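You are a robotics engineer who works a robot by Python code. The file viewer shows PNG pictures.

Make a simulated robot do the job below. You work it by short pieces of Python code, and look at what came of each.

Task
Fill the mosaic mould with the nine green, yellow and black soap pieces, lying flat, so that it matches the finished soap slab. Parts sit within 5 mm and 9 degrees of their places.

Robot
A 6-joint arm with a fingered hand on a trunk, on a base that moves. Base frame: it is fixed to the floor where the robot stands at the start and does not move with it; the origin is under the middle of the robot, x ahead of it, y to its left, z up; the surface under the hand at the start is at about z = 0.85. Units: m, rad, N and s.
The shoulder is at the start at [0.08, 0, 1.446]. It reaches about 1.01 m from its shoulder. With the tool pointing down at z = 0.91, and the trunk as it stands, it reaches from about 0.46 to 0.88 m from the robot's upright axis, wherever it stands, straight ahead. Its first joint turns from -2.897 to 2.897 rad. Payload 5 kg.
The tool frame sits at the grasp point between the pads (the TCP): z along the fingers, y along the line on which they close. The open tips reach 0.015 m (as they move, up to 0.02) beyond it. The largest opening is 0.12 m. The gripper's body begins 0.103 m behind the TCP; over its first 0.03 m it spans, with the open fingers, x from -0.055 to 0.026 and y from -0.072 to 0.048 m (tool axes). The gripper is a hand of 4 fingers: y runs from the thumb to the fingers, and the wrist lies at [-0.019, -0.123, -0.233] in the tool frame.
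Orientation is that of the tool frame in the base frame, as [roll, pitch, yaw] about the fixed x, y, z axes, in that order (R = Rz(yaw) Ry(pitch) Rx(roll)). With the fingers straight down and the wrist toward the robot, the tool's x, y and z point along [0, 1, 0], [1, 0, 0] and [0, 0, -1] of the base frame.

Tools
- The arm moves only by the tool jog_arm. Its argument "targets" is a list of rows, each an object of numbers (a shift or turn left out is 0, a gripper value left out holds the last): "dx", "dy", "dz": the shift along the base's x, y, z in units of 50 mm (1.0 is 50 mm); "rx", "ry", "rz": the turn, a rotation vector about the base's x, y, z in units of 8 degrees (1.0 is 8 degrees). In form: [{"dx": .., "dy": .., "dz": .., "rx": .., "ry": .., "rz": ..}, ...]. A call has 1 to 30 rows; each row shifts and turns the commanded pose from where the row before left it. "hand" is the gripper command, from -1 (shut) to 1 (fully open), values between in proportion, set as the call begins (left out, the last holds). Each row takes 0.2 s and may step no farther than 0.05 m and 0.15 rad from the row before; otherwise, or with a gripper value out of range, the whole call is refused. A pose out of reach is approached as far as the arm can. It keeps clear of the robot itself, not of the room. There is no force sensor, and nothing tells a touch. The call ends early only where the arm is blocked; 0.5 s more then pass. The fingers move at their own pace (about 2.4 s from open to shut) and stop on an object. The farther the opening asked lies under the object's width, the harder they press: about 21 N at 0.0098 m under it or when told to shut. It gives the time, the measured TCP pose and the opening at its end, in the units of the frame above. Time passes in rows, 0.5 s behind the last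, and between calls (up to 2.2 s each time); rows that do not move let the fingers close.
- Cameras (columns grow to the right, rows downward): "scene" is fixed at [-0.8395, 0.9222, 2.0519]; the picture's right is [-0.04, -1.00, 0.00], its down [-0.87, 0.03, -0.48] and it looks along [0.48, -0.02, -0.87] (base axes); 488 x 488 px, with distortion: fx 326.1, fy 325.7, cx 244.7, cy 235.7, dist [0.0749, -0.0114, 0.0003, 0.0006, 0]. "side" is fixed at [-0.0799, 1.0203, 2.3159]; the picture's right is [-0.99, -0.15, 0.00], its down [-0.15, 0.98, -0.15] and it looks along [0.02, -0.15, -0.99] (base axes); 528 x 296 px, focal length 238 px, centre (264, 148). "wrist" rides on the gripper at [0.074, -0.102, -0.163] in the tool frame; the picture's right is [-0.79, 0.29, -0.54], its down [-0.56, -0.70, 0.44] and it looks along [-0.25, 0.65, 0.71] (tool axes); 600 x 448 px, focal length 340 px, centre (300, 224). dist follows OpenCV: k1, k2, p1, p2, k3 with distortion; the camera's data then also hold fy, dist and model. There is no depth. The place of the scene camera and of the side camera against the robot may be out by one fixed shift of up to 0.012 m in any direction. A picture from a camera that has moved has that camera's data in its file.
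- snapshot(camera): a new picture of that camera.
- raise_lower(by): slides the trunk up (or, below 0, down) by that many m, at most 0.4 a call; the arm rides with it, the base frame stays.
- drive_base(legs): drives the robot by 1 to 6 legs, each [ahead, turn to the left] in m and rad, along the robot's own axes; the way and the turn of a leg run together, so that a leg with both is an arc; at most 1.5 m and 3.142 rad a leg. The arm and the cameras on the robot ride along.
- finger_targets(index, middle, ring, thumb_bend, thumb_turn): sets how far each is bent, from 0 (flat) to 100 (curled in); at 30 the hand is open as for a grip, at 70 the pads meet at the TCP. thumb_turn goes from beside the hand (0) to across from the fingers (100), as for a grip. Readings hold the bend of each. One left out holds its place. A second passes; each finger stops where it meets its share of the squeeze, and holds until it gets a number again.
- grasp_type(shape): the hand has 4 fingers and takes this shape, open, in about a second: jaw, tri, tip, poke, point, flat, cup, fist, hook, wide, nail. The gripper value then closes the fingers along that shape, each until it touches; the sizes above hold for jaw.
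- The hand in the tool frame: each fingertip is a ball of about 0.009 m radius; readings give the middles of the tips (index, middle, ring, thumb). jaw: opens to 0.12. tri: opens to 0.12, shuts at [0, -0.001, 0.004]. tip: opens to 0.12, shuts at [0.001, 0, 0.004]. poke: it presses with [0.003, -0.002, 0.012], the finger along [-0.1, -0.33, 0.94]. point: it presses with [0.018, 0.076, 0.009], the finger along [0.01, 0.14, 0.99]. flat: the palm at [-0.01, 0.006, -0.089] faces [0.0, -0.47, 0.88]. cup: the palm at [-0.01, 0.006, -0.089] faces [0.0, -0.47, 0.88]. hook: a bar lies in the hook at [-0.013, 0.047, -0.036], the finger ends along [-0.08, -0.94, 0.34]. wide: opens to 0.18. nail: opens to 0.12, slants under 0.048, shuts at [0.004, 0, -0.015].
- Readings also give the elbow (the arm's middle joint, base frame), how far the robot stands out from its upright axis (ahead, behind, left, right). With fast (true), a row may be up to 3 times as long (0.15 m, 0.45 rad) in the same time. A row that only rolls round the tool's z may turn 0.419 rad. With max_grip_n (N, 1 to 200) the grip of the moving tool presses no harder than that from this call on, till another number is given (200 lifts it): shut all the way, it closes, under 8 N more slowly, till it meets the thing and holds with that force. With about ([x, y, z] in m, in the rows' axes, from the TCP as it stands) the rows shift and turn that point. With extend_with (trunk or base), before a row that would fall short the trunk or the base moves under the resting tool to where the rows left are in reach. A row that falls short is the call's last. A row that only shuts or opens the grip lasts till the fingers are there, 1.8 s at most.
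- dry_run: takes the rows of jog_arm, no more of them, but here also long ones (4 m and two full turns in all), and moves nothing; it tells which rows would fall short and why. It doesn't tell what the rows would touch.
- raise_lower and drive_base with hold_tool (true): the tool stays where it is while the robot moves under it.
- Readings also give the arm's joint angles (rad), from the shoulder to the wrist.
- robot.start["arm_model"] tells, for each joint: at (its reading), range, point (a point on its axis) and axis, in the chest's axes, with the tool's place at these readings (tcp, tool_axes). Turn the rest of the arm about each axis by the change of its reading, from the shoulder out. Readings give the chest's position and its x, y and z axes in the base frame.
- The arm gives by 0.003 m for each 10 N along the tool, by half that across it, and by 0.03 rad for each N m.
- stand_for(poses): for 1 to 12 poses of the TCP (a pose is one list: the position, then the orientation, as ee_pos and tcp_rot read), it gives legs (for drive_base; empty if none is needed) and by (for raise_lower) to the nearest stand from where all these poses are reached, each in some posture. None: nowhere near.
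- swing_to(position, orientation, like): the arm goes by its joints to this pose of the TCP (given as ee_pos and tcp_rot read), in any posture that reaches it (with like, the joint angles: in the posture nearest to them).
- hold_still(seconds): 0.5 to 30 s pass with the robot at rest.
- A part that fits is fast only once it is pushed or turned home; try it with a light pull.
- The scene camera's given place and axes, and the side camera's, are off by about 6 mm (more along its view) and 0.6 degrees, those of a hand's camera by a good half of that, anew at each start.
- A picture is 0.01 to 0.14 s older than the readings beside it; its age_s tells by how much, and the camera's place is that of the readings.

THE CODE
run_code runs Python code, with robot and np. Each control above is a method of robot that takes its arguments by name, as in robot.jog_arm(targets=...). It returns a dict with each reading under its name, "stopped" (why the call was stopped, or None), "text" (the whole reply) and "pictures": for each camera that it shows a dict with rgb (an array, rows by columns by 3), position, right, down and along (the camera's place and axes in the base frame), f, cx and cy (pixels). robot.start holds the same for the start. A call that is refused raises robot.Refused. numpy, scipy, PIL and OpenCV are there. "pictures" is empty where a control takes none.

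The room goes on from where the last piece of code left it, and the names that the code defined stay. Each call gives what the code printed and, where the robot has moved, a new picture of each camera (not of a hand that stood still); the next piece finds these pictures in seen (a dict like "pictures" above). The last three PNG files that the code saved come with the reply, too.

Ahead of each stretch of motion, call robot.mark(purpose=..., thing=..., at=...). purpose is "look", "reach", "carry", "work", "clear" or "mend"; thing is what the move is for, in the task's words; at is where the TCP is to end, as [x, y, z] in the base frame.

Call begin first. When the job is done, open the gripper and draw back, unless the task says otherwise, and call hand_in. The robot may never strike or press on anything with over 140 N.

Request:
begin()

```text
The code runs in /workdir/runs/start0.
time_s: 0.0
ee_pos: [0.6336, 0.3274, 1.0975]
tcp_rot: [3.14, 0.001, 1.572]
opening: 0.1196
shape: jaw
bend: [30.0, 30.0, 30.0, 30.0, 97.0]
fingertips: [[0.008, 0.0683, 0.0036], [-0.0133, 0.0699, 0.0058], [-0.0358, 0.0687, 0.0001], [0.0007, -0.0696, 0.0022]]
joint angles: [-0.618, 0.581, 0.0, 1.742, -0.363, -1.759, 0.445]
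elbow: [0.2889, 0.1503, 1.1254]
trunk travel left (down, up): [-0.725, 0.115]
robot x, y, heading: [-0.0007, -0.0004, -0.002]
stands out: [0.727, 0.296, 0.418, 0.338]
chest position: [0.0002, 0.0007, 1.4457]
chest axes: [[1.0, 0.0, -0.0001], [0.0, 1.0, -0.0001], [0.0001, 0.0001, 1.0]]
at 0 s; pictures: scene, wrist, side
```

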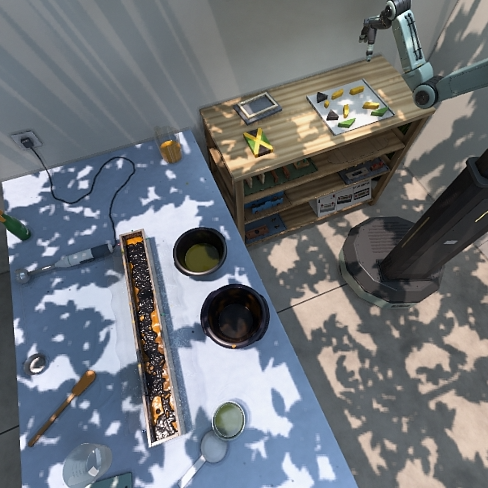

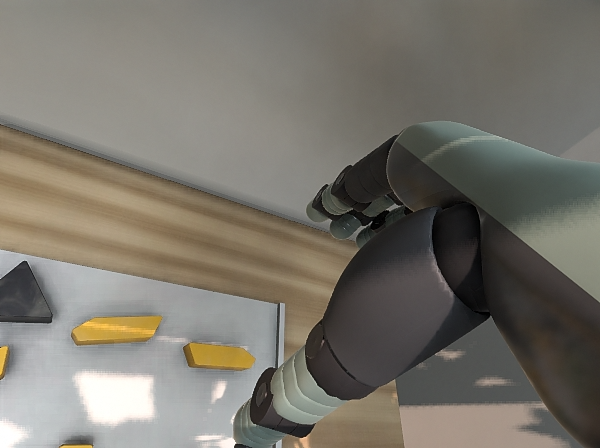

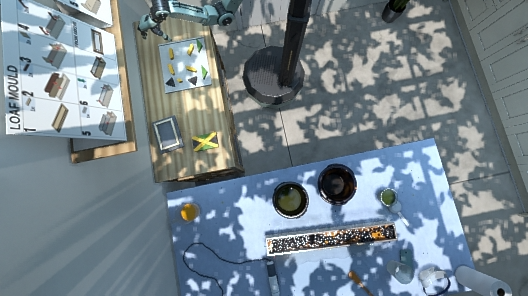

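```python
from PIL import Image
import cv2, os
print(robot.start.keys())
for k,p in robot.start['pictures'].items():
    print(k,{a:(b if a!='rgb' else b.shape) for a,b in p.items()})
print(robot.start['arm_model'])
P0=robot.start['pictures']
def crop(p,x0,y0,x1,y1,s,name):
    im=Image.fromarray(p['rgb'][y0:y1,x0:x1]).resize(((x1-x0)*s,(y1-y0)*s),Image.LANCZOS)
    im.save(name)
crop(P0['scene'],220,60,410,180,6,'a.png')
crop(P0['side'],130,20,250,170,7,'b.png')
crop(P0['wrist'],0,0,600,448,2,'c.png')
```

```text
dict_keys(['stopped', 'text', 'time_s', 'ee_pos', 'tcp_rot', 'opening', 'shape', 'bend', 'fingertips', 'joint angles', 'elbow', 'trunk travel left (down, up)', 'robot x, y, heading', 'stands out', 'chest position', 'chest axes', 'pictures', 'arm_model'])
scene {'position': array([-0.8395,  0.9222,  2.0519]), 'right': array([-0.0393, -0.9992,  0.    ]), 'down': array([-0.874 ,  0.0344, -0.4848]), 'along': array([ 0.4844, -0.0191, -0.8746]), 'f': 326.1, 'cx': 244.7, 'cy': 235.7, 'fy': 325.7, 'dist': array([ 0.0749, -0.0114,  0.0003,  0.0006,  0.    ]), 'model': 'radial', 'age_s': 0.041, 'rgb': (488, 488, 3)}
wrist {'position': array([0.5328, 0.4007, 1.2589]), 'right': array([ 0.289 , -0.7898,  0.5412]), 'down': array([-0.7007, -0.5596, -0.4426]), 'along': array([ 0.6523, -0.2514, -0.715 ]), 'f': 339.9, 'cx': 300.0, 'cy': 224.0, 'age_s': 0.035, 'rgb': (448, 600, 3)}
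side {'position': array([-0.0799,  1.0203,  2.3159]), 'right': array([-0.988 , -0.1544,  0.    ]), 'down': array([-0.1527,  0.9772, -0.1474]), 'along': array([ 0.0228, -0.1457, -0.9891]), 'f': 238.2, 'cx': 264.0, 'cy': 148.0, 'age_s': 0.052, 'rgb': (296, 528, 3)}
{'at': [-0.61785, 0.58102, 0.0, 1.74114, -0.36233, -1.75859, 0.44558], 'range': [[-2.86234, 2.86234], [-1.15192, 2.16421], [0.0, 0.0], [0.03491, 2.56563], [-2.86234, 2.86234], [-2.00713, 2.00713], [-3.00197, 3.00197]], 'point': [[0.0799, -0.0002, 0.1051], [0.0799, -0.0002, 0.0001], [0.1345, 0.0387, -0.102], [0.2884, 0.148, -0.319], [0.3747, 0.2094, -0.273], [0.5124, 0.3072, -0.1152], [0.5545, 0.3072, -0.1711]], 'axis': [[0.0001, 0.0001, -1.0], [0.5792, -0.8152, 0.0], [0.0, 0.0, 0.0], [0.5792, -0.8152, 0.0], [0.5957, 0.4232, 0.6827], [0.3444, -0.9024, 0.2589], [0.6017, 0.0004, -0.7987]], 'slides': [False, False, False, False, False, False, False], 'tcp': [0.6353, 0.3267, -0.3482], 'tool_axes': [[-0.0002, 1.0, 0.0004], [1.0, 0.0002, -0.0002], [-0.0002, 0.0004, -1.0]]}
at 0 s; pictures: a.png, b.png, c.png
```

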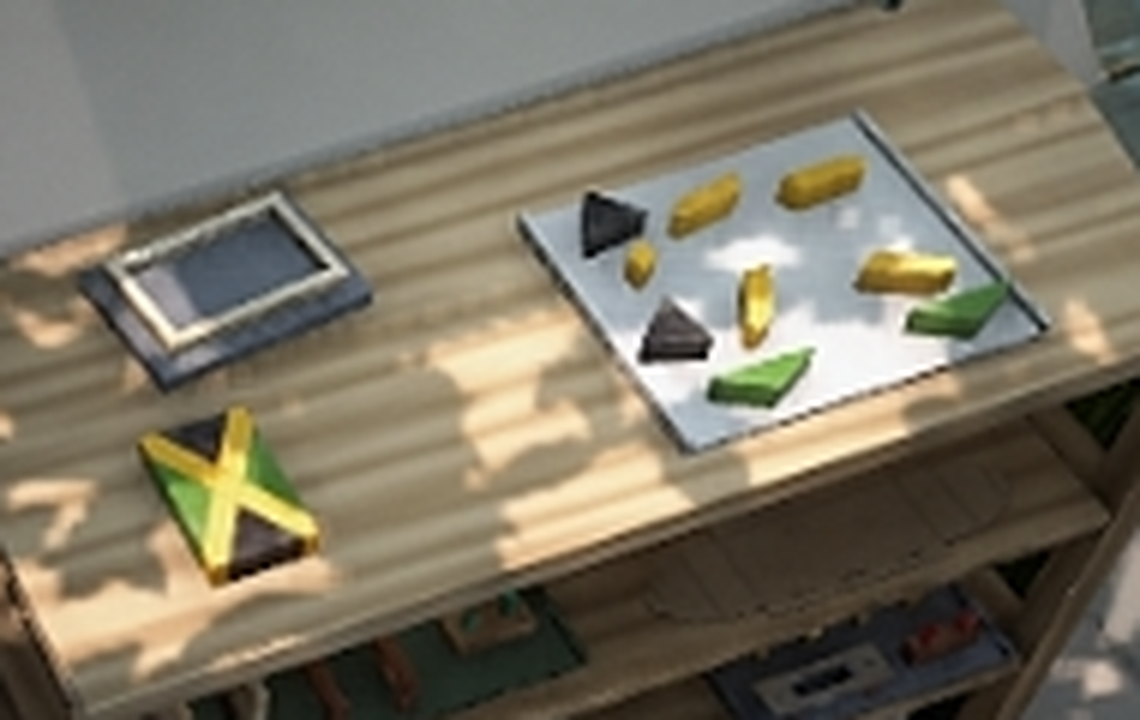

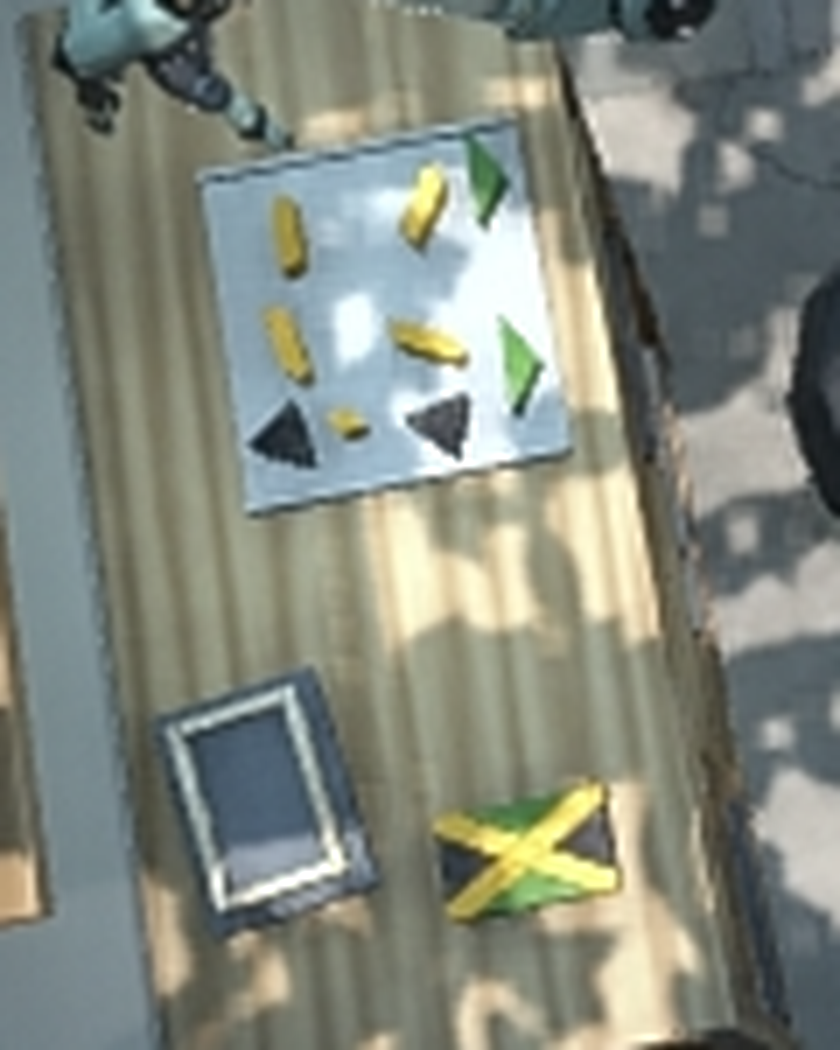

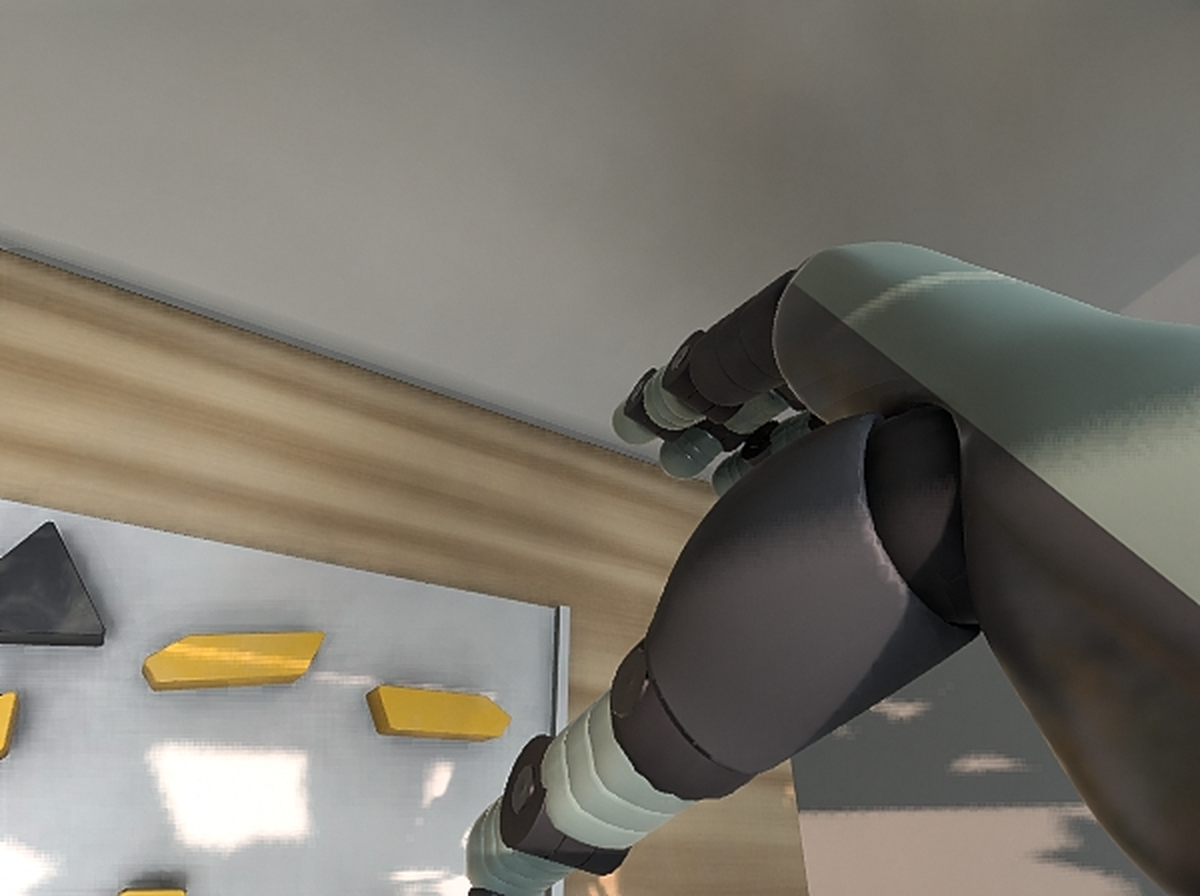

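```python
from scipy.spatial.transform import Rotation as Rot
def proj(p,X):
    X=np.asarray(X,float); d=X-p['position']
    x=d@p['right']; y=d@p['down']; z=d@p['along']
    x=x/z;y=y/z
    if 'dist' in p:
        k1,k2,p1,p2,k3=p['dist']; r2=x*x+y*y
        c=1+k1*r2+k2*r2*r2+k3*r2**3
        x,y=x*c+2*p1*x*y+p2*(r2+2*x*x), y*c+p1*(r2+2*y*y)+2*p2*x*y
    return np.stack([p['cx']+p['f']*x,p['cy']+p.get('fy',p['f'])*y],-1)
def ray(p,uv):
    uv=np.asarray(uv,float)
    x=(uv[...,0]-p['cx'])/p['f'];y=(uv[...,1]-p['cy'])/p.get('fy',p['f'])
    if 'dist' in p:
        k1,k2,p1,p2,k3=p['dist']; x0,y0=x.copy(),y.copy()
        for _ in range(15):
            r2=x*x+y*y;c=1+k1*r2+k2*r2*r2+k3*r2**3
            x=(x0-(2*p1*x*y+p2*(r2+2*x*x)))/c; y=(y0-(p1*(r2+2*y*y)+2*p2*x*y))/c
    return x[...,None]*p['right']+y[...,None]*p['down']+p['along']
def onz(p,uv,z):
    r=ray(p,uv); t=(z-p['position'][2])/r[...,2]
    return p['position']+r*t[...,None]
def ortho(p,xr,yr,z,res=0.001,grid=0.05,name=None,interp=cv2.INTER_CUBIC):
    # picture: up = +x, left = +y
    xs=np.arange(xr[1],xr[0],-res); ys=np.arange(yr[1],yr[0],-res)
    Y,X=np.meshgrid(ys,xs)
    W=np.stack([X,Y,np.full_like(X,z)],-1)
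    uv=proj(p,W).astype(np.float32)-0.5
    bad=((W-p['position'])@p['along'])<0.01
    uv[bad]=-100
    im=cv2.remap(p['rgb'],uv[...,0],uv[...,1],interp)
    if grid:
        for gx in np.arange(np.ceil(xr[0]/grid)*grid,xr[1],grid):
            r=int(round((xr[1]-gx)/res)); cv2.line(im,(0,r),(8,r),(255,0,0),1); cv2.putText(im,'%.2f'%gx,(10,r+4),0,0.4,(255,0,0),1)
            for gy in np.arange(np.ceil(yr[0]/grid)*grid,yr[1],grid):
                c=int(round((yr[1]-gy)/res)); cv2.drawMarker(im,(c,r),(255,0,0),cv2.MARKER_CROSS,5,1)
        for gy in np.arange(np.ceil(yr[0]/grid)*grid,yr[1],grid):
            c=int(round((yr[1]-gy)/res)); cv2.putText(im,'%.2f'%gy,(c-14,12),0,0.4,(255,0,0),1)
    if name: Image.fromarray(im).save(name)
    return im
for k,n in (('scene','a.png'),('side','b.png'),('wrist','c.png')):
    ortho(P0[k],(0.2,0.85),(0.15,1.25),0.85,0.001,name=n)
```

```text
at 0 s; pictures: a.png, b.png, c.png
```

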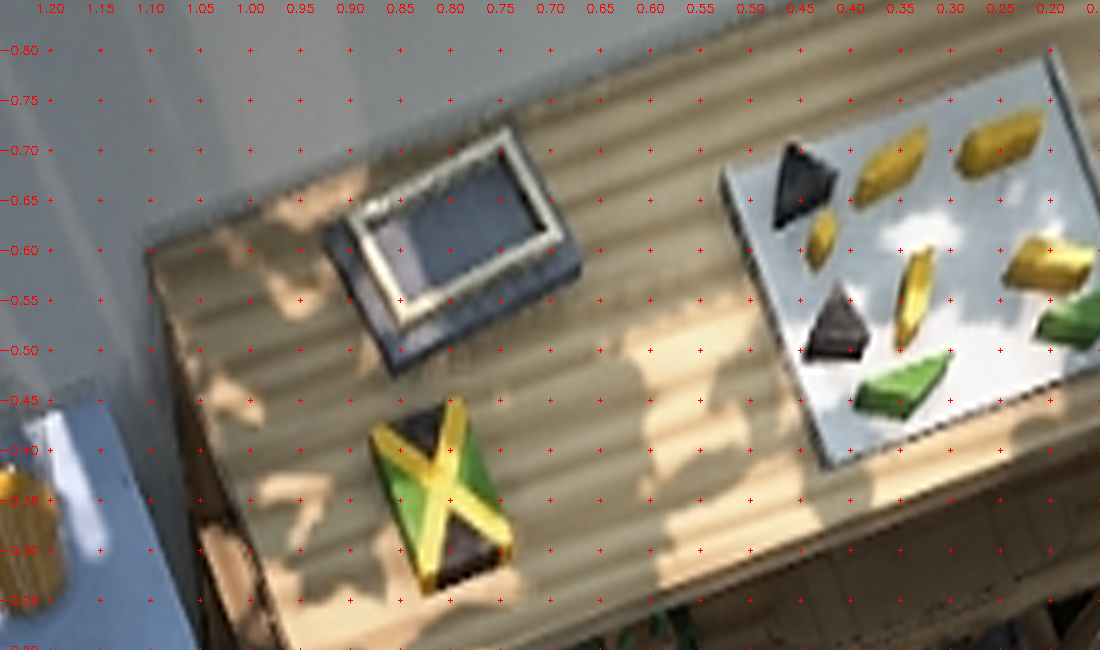

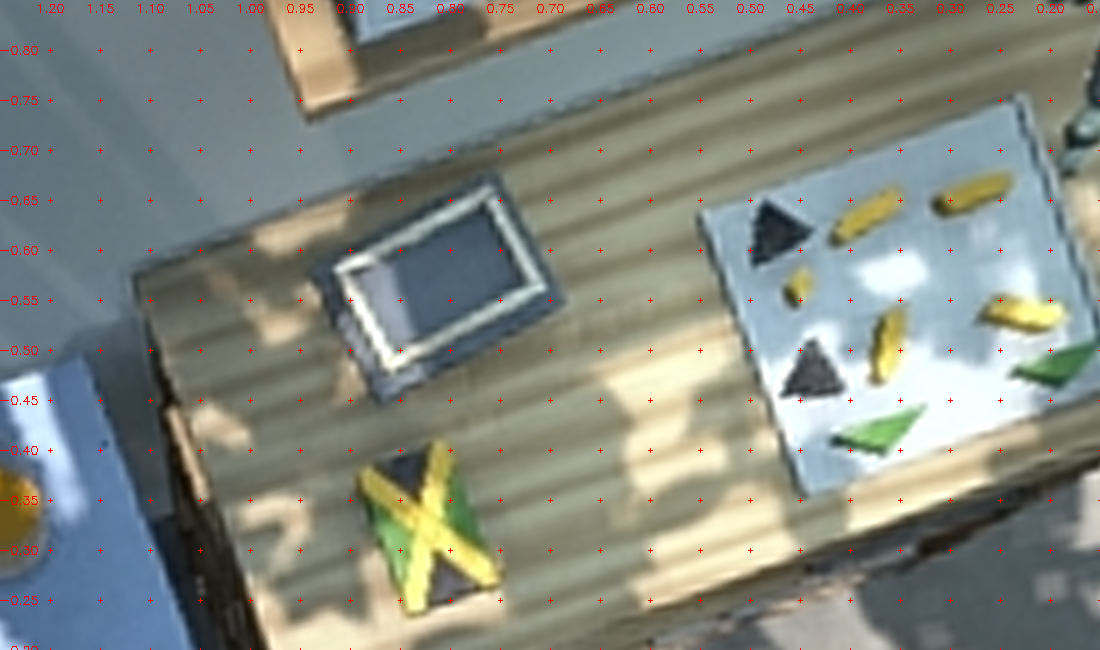

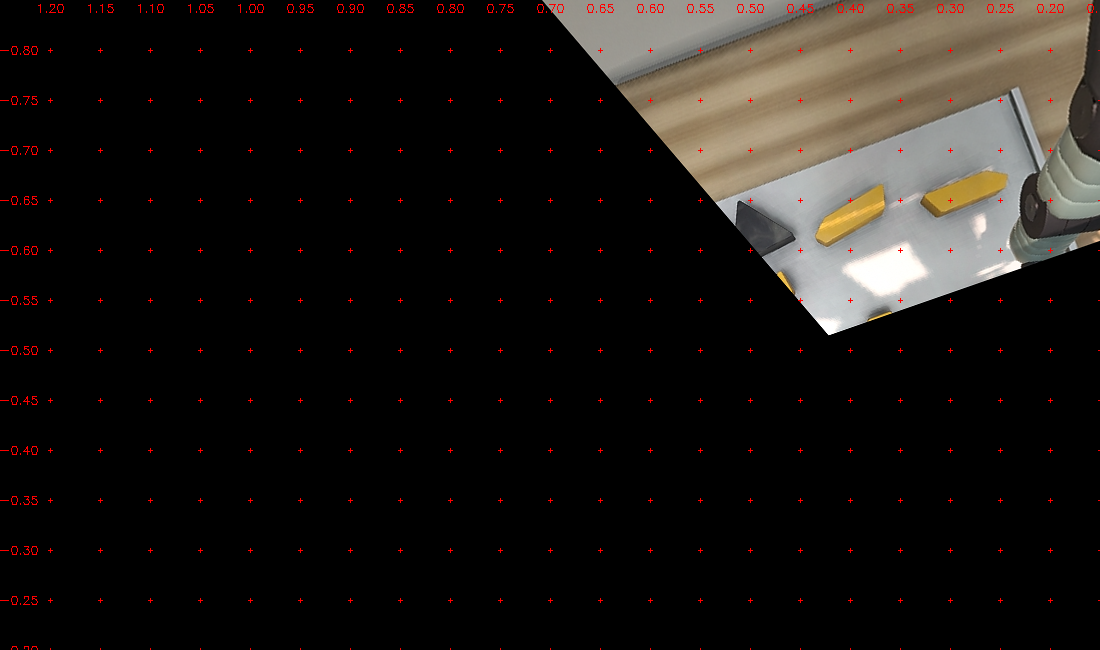

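```python
def avgsnap(cam,n=6):
    ims=[];p=None
    for i in range(n):
        r=robot.snapshot(camera=cam); p=dict(r['pictures'][cam]); ims.append(p['rgb'].astype(float))
    p['rgb']=np.clip(np.mean(ims,0)+0.5,0,255).astype(np.uint8)
    return p,r
S0={}
for c in ('scene','side','wrist'):
    S0[c],r=avgsnap(c,5)
print(r['text'])
ortho(S0['side'],(-0.6,0.8),(-0.5,1.5),0.15,0.002,grid=0.1,name='a.png')
crop(S0['scene'],244,0,488,330,4,'b.png')
crop(S0['wrist'],0,230,300,448,4,'c.png')
```

```text
taken
at 0 s; pictures: a.png, b.png, c.png
```

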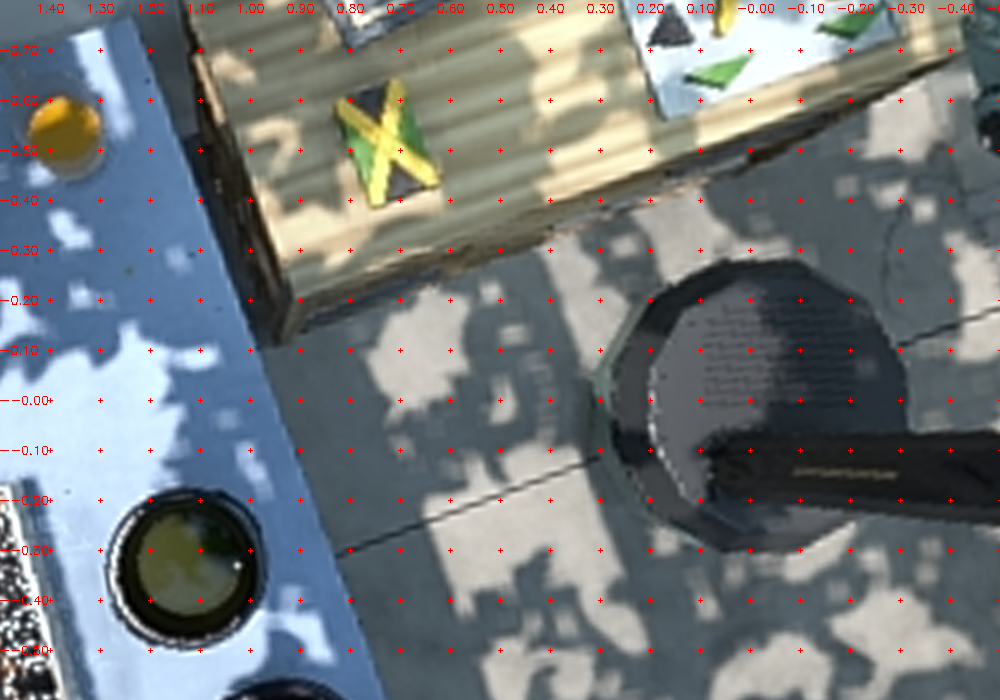

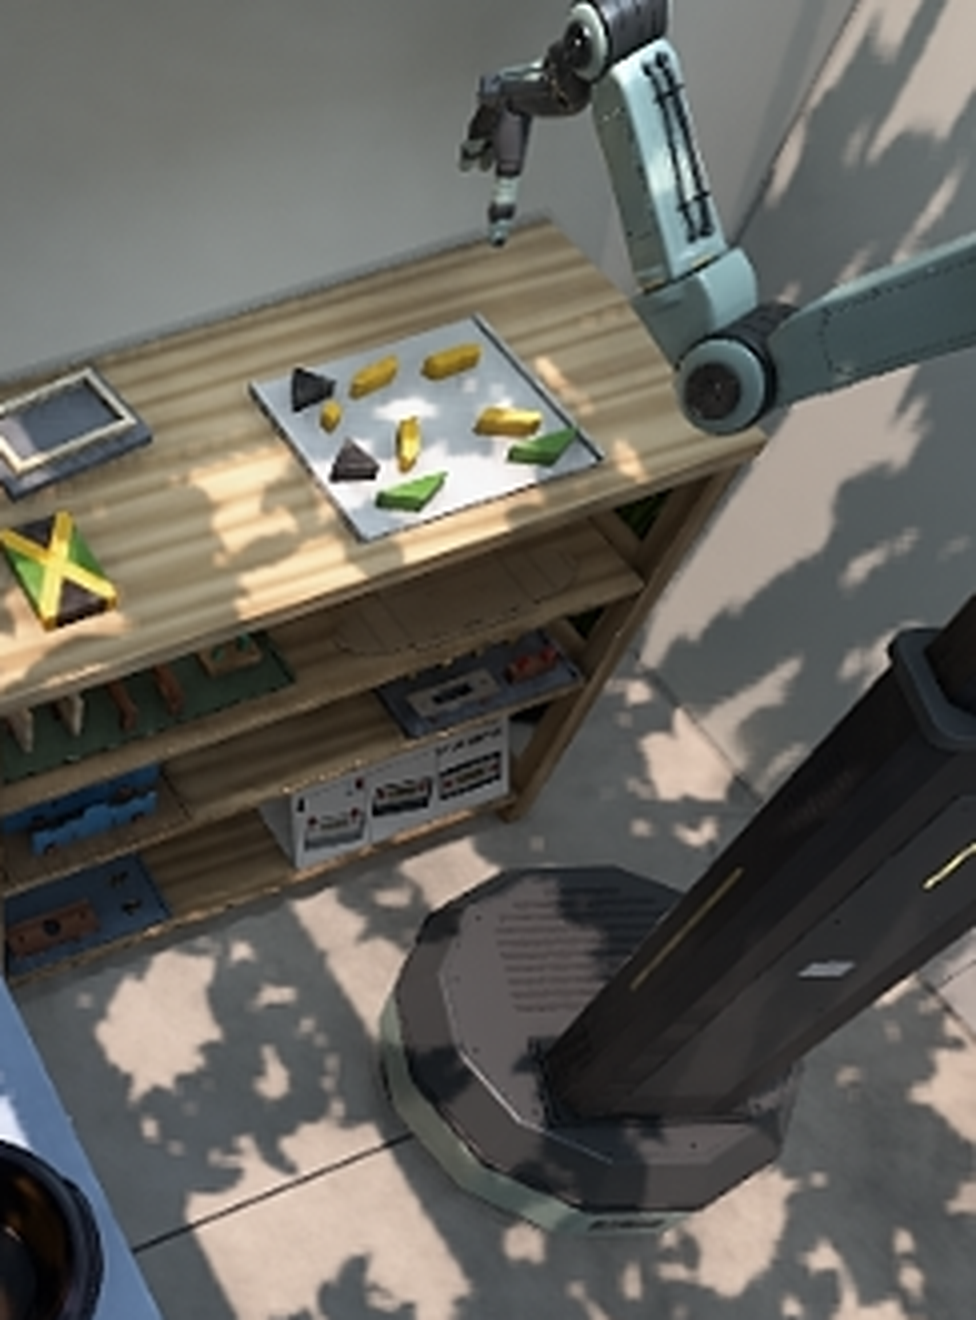

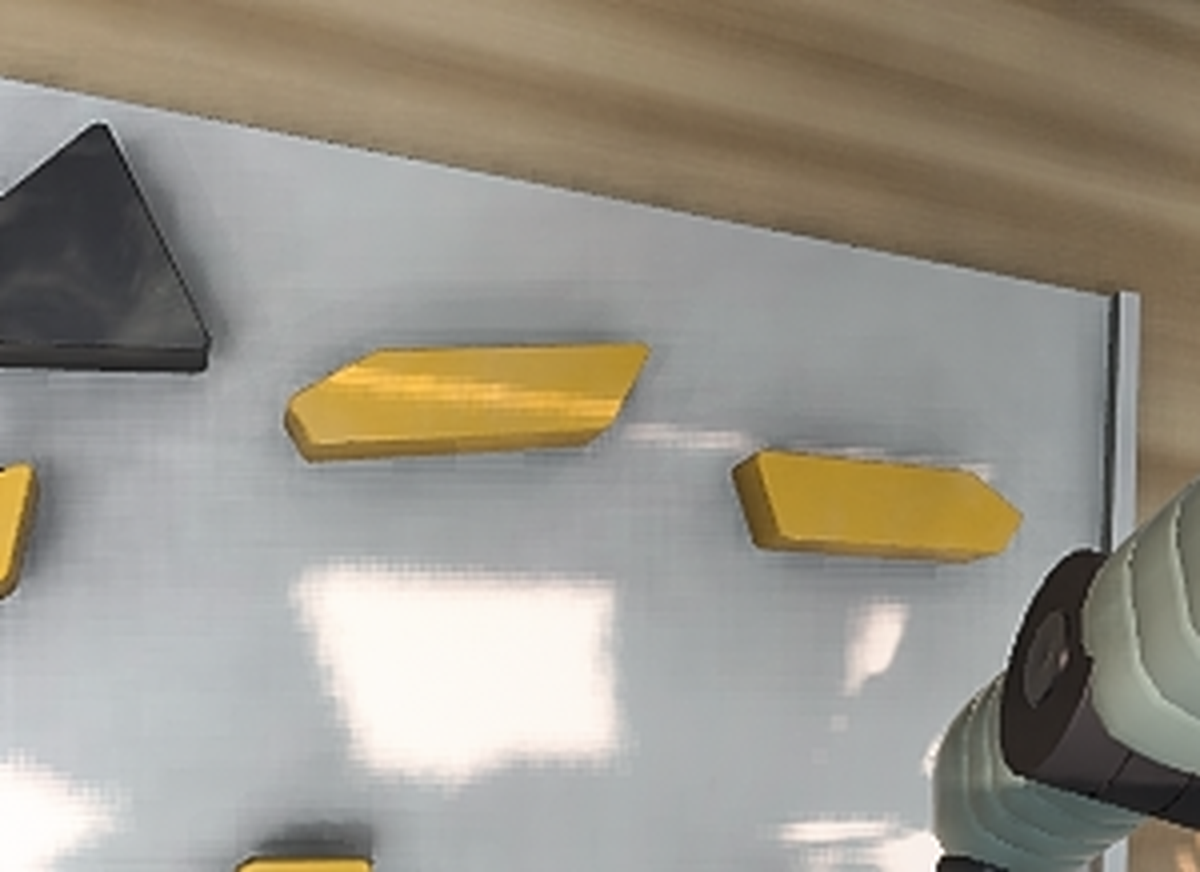

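```python
crop(S0['side'],0,0,264,296,4,'a.png')
def tri(pairs):
    A=np.zeros((3,3));b=np.zeros(3)
    for p,uv in pairs:
        r=ray(p,np.array(uv,float));r/=np.linalg.norm(r);M=np.eye(3)-np.outer(r,r);A+=M;b+=M@p['position']
    X=np.linalg.solve(A,b)
    return X,[np.round(proj(p,X)-np.array(uv),1) for p,uv in pairs]
sc,sd,wr=S0['scene'],S0['side'],S0['wrist']
print('table far left',tri([(sc,(200,110)),(sd,(154,182))]))
print('table near left',tri([(sc,(233,177)),(sd,(243,171))]))
print('beaker top',tri([(sc,(165,133)),(sd,(186,214))]))
print('bowl',tri([(sc,(200,251)),(sd,(290,200))]))
print('bowl2',tri([(sc,(235,316)),(sd,(338,185))]))
print('blue corner',tri([(sc,(190,128)),(sd,(166,192))]))
print('tray corner',tri([(sc,(220+858/6,60+113/6)),(sd,(130+198/7,20+175/7)),(wr,(285,303))]))
print('black tip',tri([(sc,(220+594/6,60+191/6)),(sd,(130+249/7,20+446/7)),(wr,(25,260.5))]))
for uv in [(0,125),(150,160.5),(300,218)]: print(onz(wr,uv,0.85))
AM=robot.start['arm_model']
q0=np.array(AM['at']);PT=np.array(AM['point']);AX=np.array(AM['axis']);RG=np.array(AM['range'])
R0=np.array(AM['tool_axes']).T;T0=np.array(AM['tcp'])
def fk(q,pts=False):
    R=np.eye(3);t=np.zeros(3);PP=[]
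    for i in range(7):
        PP.append(R@PT[i]+t)
        if i==2: continue
        Ri=Rot.from_rotvec(AX[i]/np.linalg.norm(AX[i])*(q[i]-q0[i])).as_matrix()
        t=t+R@(PT[i]-Ri@PT[i]);R=R@Ri
    return (R@T0+t,R@R0,PP) if pts else (R@T0+t,R@R0)
from scipy.optimize import least_squares
JI=[0,1,3,4,5,6]
def ik(p,R,seed=None):
    seed=q0 if seed is None else seed
    def f(x):
        q=np.zeros(7);q[JI]=x;a,b=fk(q)
        return np.r_[a-p,0.2*Rot.from_matrix(b@R.T).as_rotvec()]
    s=least_squares(f,np.clip(seed[JI],RG[JI,0]+1e-3,RG[JI,1]-1e-3),bounds=(RG[JI,0],RG[JI,1]))
    q=np.zeros(7);q[JI]=s.x
    return q,np.linalg.norm(s.fun)
def Rdown(psi_deg):  # tool y points at azimuth psi
    return Rot.from_euler('xyz',[np.pi,0,np.radians(psi_deg+90)]).as_matrix()
def tochest(p,R,b):
    x,y,h,z=b;Rz=Rot.from_euler('z',h,degrees=True).as_matrix()
    return Rz.T@(np.array(p)-[x,y,z]),Rz.T@R
def yawrange(p,b):
    out=[]
    pc,_=tochest(p,np.eye(3),b); az=np.degrees(np.arctan2(pc[1],pc[0]-0.08))+b[2]
    for sg in (-1,1):
        q=q0.copy();last=None
        for d in range(0,181,10):
            q,e=ik(*tochest(p,Rdown(az+sg*d),b),q)
            if e>1e-3 or q[3]<0.3:break
            last=az+sg*d
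        out.append(None if last is None else round(last))
    return out
pts={'mould_far':(0.61,0.80,0.88),'mould_up':(0.58,0.80,0.98),'Yfar':(0.66,0.28,0.87),'Gr':(0.49,0.19,0.87),'Gl':(0.42,0.37,0.87),'Gl_up':(0.42,0.37,0.97),'Bk':(0.47,0.44,0.87),'Bk2':(0.62,0.48,0.87)}
for b in [(-0.07,0.42,10,1.446),(-0.07,0.42,10,1.35),(-0.07,0.42,10,1.28),(-0.10,0.48,10,1.32)]:
    print(b,{k:yawrange(v,b) for k,v in pts.items()})
```

```text
table far left (array([0.57822493, 1.107003  , 0.86368469]), [array([-1.3,  0.1]), array([ 0.1, -1.2])])
table near left (array([0.04985895, 0.95302356, 0.9605914 ]), [array([-3.8,  0.4]), array([ 0.3, -2.9])])
beaker top (array([0.32218382, 1.24778988, 0.95556104]), [array([-1.,  0.]), array([ 0.1, -0.9])])
bowl (array([-0.24706327,  1.0861317 ,  0.86606255]), [array([-1.5,  0.2]), array([-0. , -1.1])])
bowl2 (array([-0.51837557,  0.95263116,  0.87186948]), [array([-2.2,  0.3]), array([-0. , -1.4])])
blue corner (array([0.51827791, 1.16311899, 0.80121509]), [array([-0.7,  0. ]), array([ 0.1, -0.6])])
tray corner (array([0.73654085, 0.2419668 , 0.89181482]), [array([-3. ,  0.7]), array([-0.4, -1.4]), array([3.7, 5.8])])
black tip (array([0.62756526, 0.49388912, 0.90869178]), [array([-2.8,  0.8]), array([-0.7, -2.3]), array([-2.5,  6.4])])
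[0.76393978 0.63467095 0.85      ]
[0.8405572  0.49536836 0.85      ]
[0.91711572 0.26105059 0.85      ]
(-0.07, 0.42, 10, 1.446) {'mould_far': [-39, 91], 'mould_up': [-77, 123], 'Yfar': [-103, 57], 'Gr': [-137, 143], 'Gl': [-99, 81], 'Gl_up': [-79, 61], 'Bk': [-89, 101], 'Bk2': [-106, 104]}
(-0.07, 0.42, 10, 1.35) {'mould_far': [-59, 101], 'mould_up': [-57, 133], 'Yfar': [-123, 77], 'Gr': [-107, 63], 'Gl': [-79, 61], 'Gl_up': [-39, 21], 'Bk': [-69, 71], 'Bk2': [-96, 124]}
(-0.07, 0.42, 10, 1.28) {'mould_far': [-69, 111], 'mould_up': [-37, 143], 'Yfar': [-133, 87], 'Gr': [-87, 43], 'Gl': [-59, 41], 'Gl_up': [None, None], 'Bk': [-49, 51], 'Bk2': [-76, 94]}
(-0.1, 0.48, 10, 1.32) {'mould_far': [-74, 106], 'mould_up': [-53, 127], 'Yfar': [-107, 53], 'Gr': [-111, 69], 'Gl': [-76, 54], 'Gl_up': [-36, 14], 'Bk': [-76, 64], 'Bk2': [-101, 109]}
at 0 s; pictures: a.png
```

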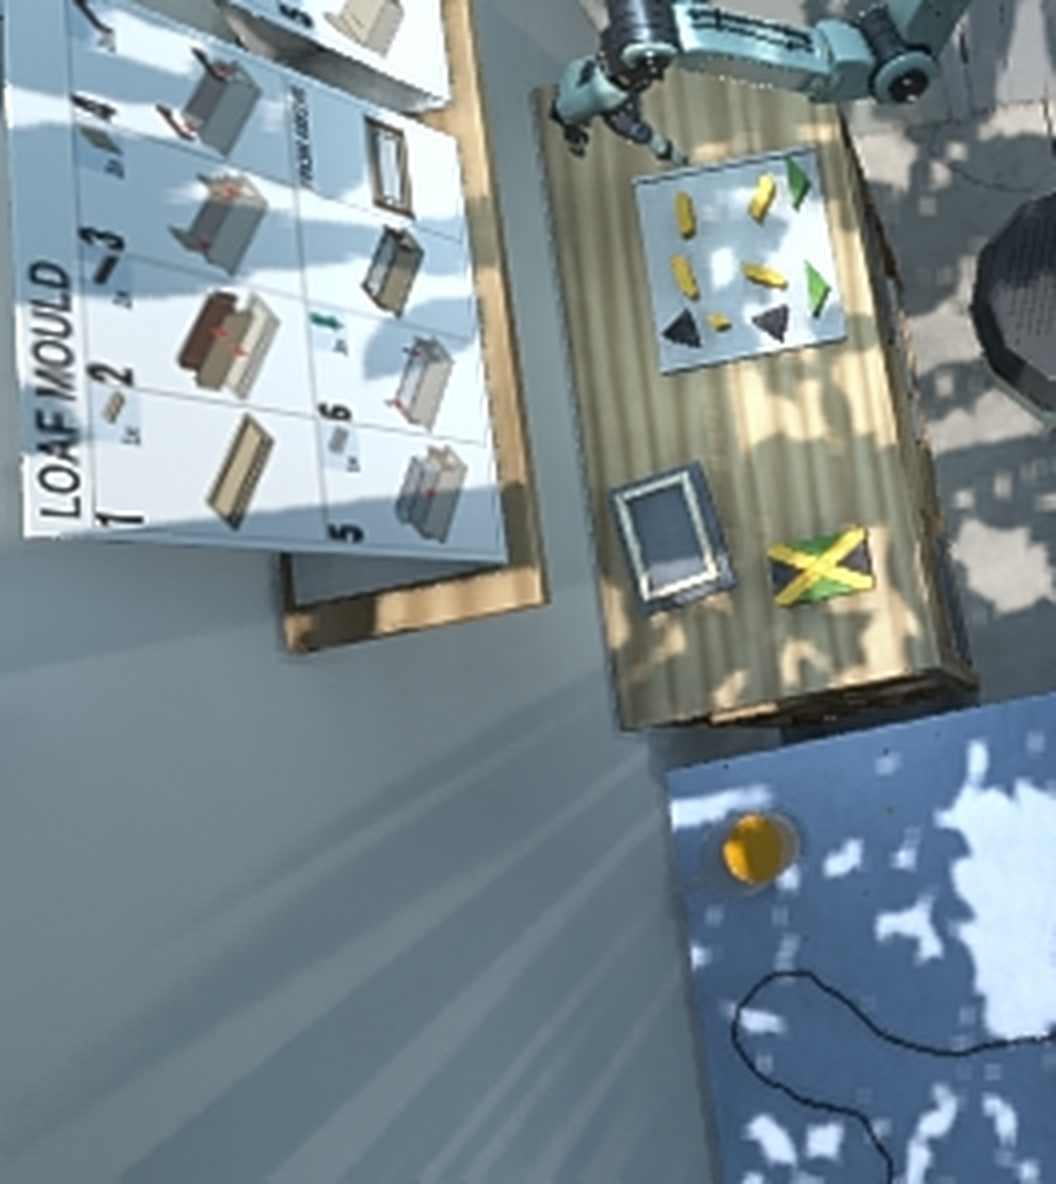

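```python
LOG=[]  # (tag, reading, picture)
def show(r):
    print({k:r[k] for k in ('time_s','ee_pos','tcp_rot','opening','stopped') if k in r})
robot.mark(purpose='reach',thing='stand between the soap pieces and the mosaic mould',at=[0.554,0.747,1.097])
r=robot.drive_base(legs=[[0,np.radians(34)]])
print(r['text'])
W1,_=avgsnap('wrist',6); LOG.append(('turn34',r,W1))
crop(W1,0,100,360,400,4,'a.png')
```

```text
time_s: 2.3
ee_pos: [0.342, 0.6281, 1.0965]
tcp_rot: [-3.141, -0.001, 2.168]
opening: 0.12
shape: jaw
bend: [30.0, 30.0, 30.0, 30.0, 97.0]
fingertips: [[0.008, 0.0683, 0.0036], [-0.0133, 0.0699, 0.0058], [-0.0358, 0.0687, 0.0001], [0.0007, -0.0696, 0.0022]]
joint angles: [-0.618, 0.581, 0.0, 1.74, -0.363, -1.758, 0.445]
elbow: [0.1552, 0.2853, 1.1287]
trunk travel left (down, up): [-0.725, 0.115]
robot x, y, heading: [-0.0042, 0.0015, 0.601]
stands out: [0.728, 0.296, 0.418, 0.338]
chest position: [0.0003, 0.0006, 1.4457]
chest axes: [[0.8272, 0.5619, -0.0001], [-0.5619, 0.8272, 0.0], [0.0001, 0.0001, 1.0]]
at 2 s; pictures: scene, wrist, side, a.png
```

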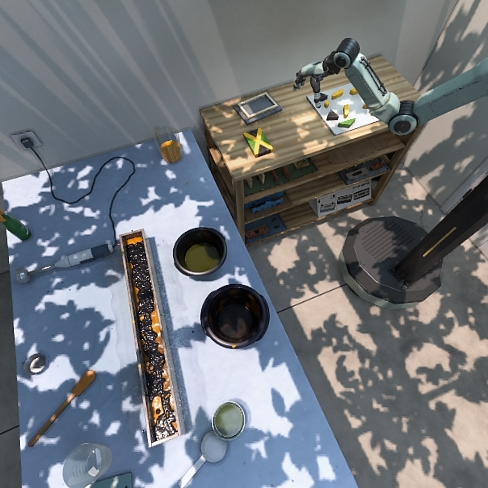

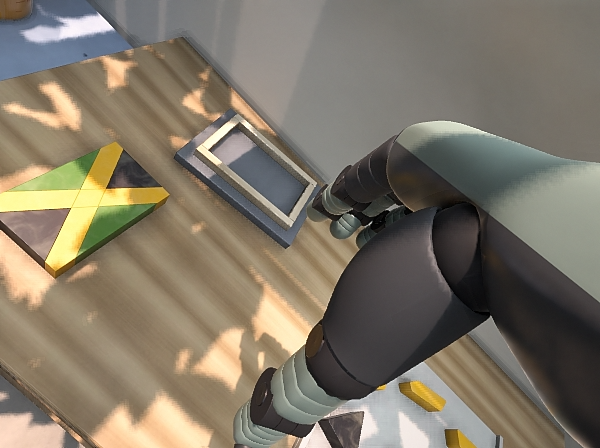

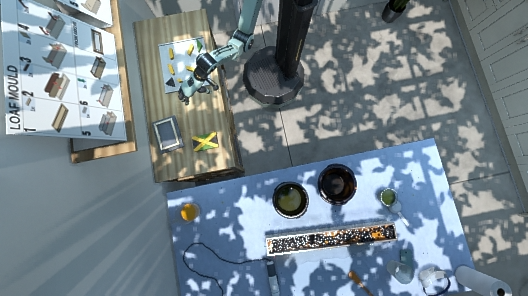

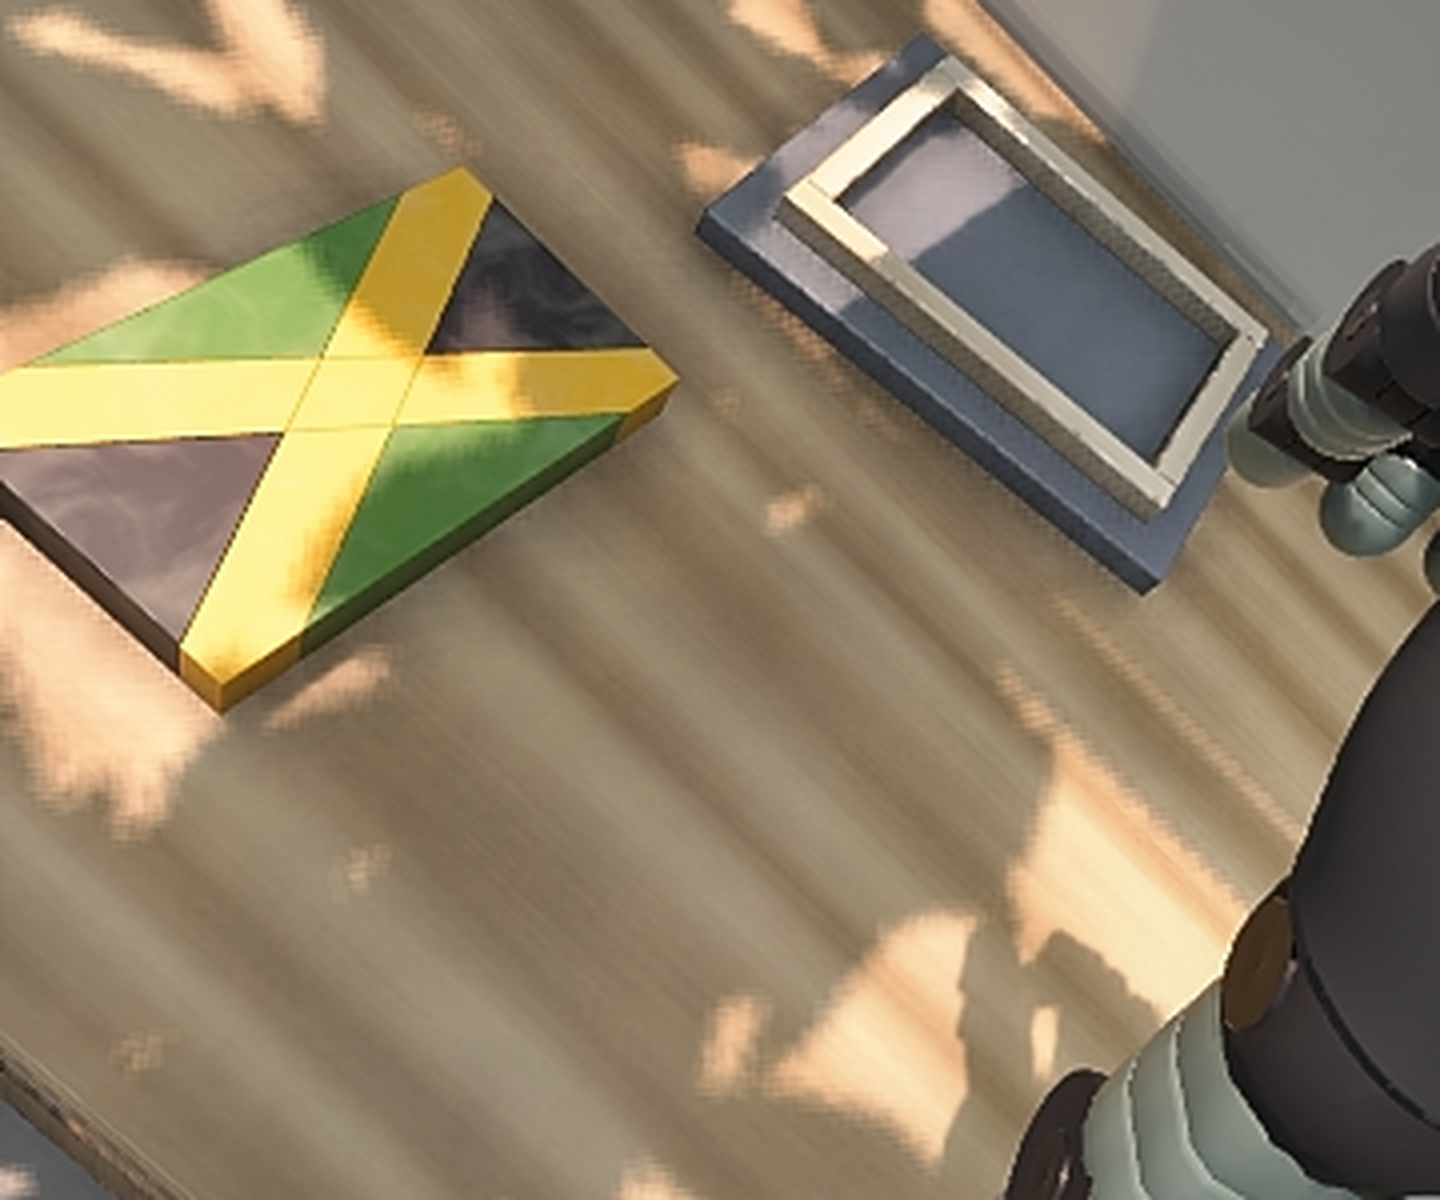

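```python
r=robot.drive_base(legs=[[0,np.radians(101)-0.5967],[0.43,0],[0,np.radians(-100)]])
print(r['text'])
W2,_=avgsnap('wrist',6); LOG.append(('stand',r,W2))
crop(W2,0,200,330,448,4,'a.png')
```

```text
time_s: 13.5
ee_pos: [0.5118, 0.7919, 1.0958]
tcp_rot: [-3.139, -0.001, 1.649]
opening: 0.12
shape: jaw
bend: [30.0, 30.0, 30.0, 30.0, 97.0]
fingertips: [[0.008, 0.0683, 0.0036], [-0.0133, 0.0699, 0.0058], [-0.0358, 0.0687, 0.0001], [0.0007, -0.0696, 0.0022]]
joint angles: [-0.616, 0.581, 0.0, 1.74, -0.361, -1.758, 0.445]
elbow: [0.1797, 0.5866, 1.1276]
trunk travel left (down, up): [-0.725, 0.115]
robot x, y, heading: [-0.098, 0.4156, 0.077]
stands out: [0.728, 0.296, 0.417, 0.338]
chest position: [-0.0957, 0.4181, 1.4453]
chest axes: [[0.997, 0.0777, -0.0001], [-0.0777, 0.997, 0.0], [0.0001, 0.0, 1.0]]
at 14 s; pictures: scene, wrist, side, a.png
```

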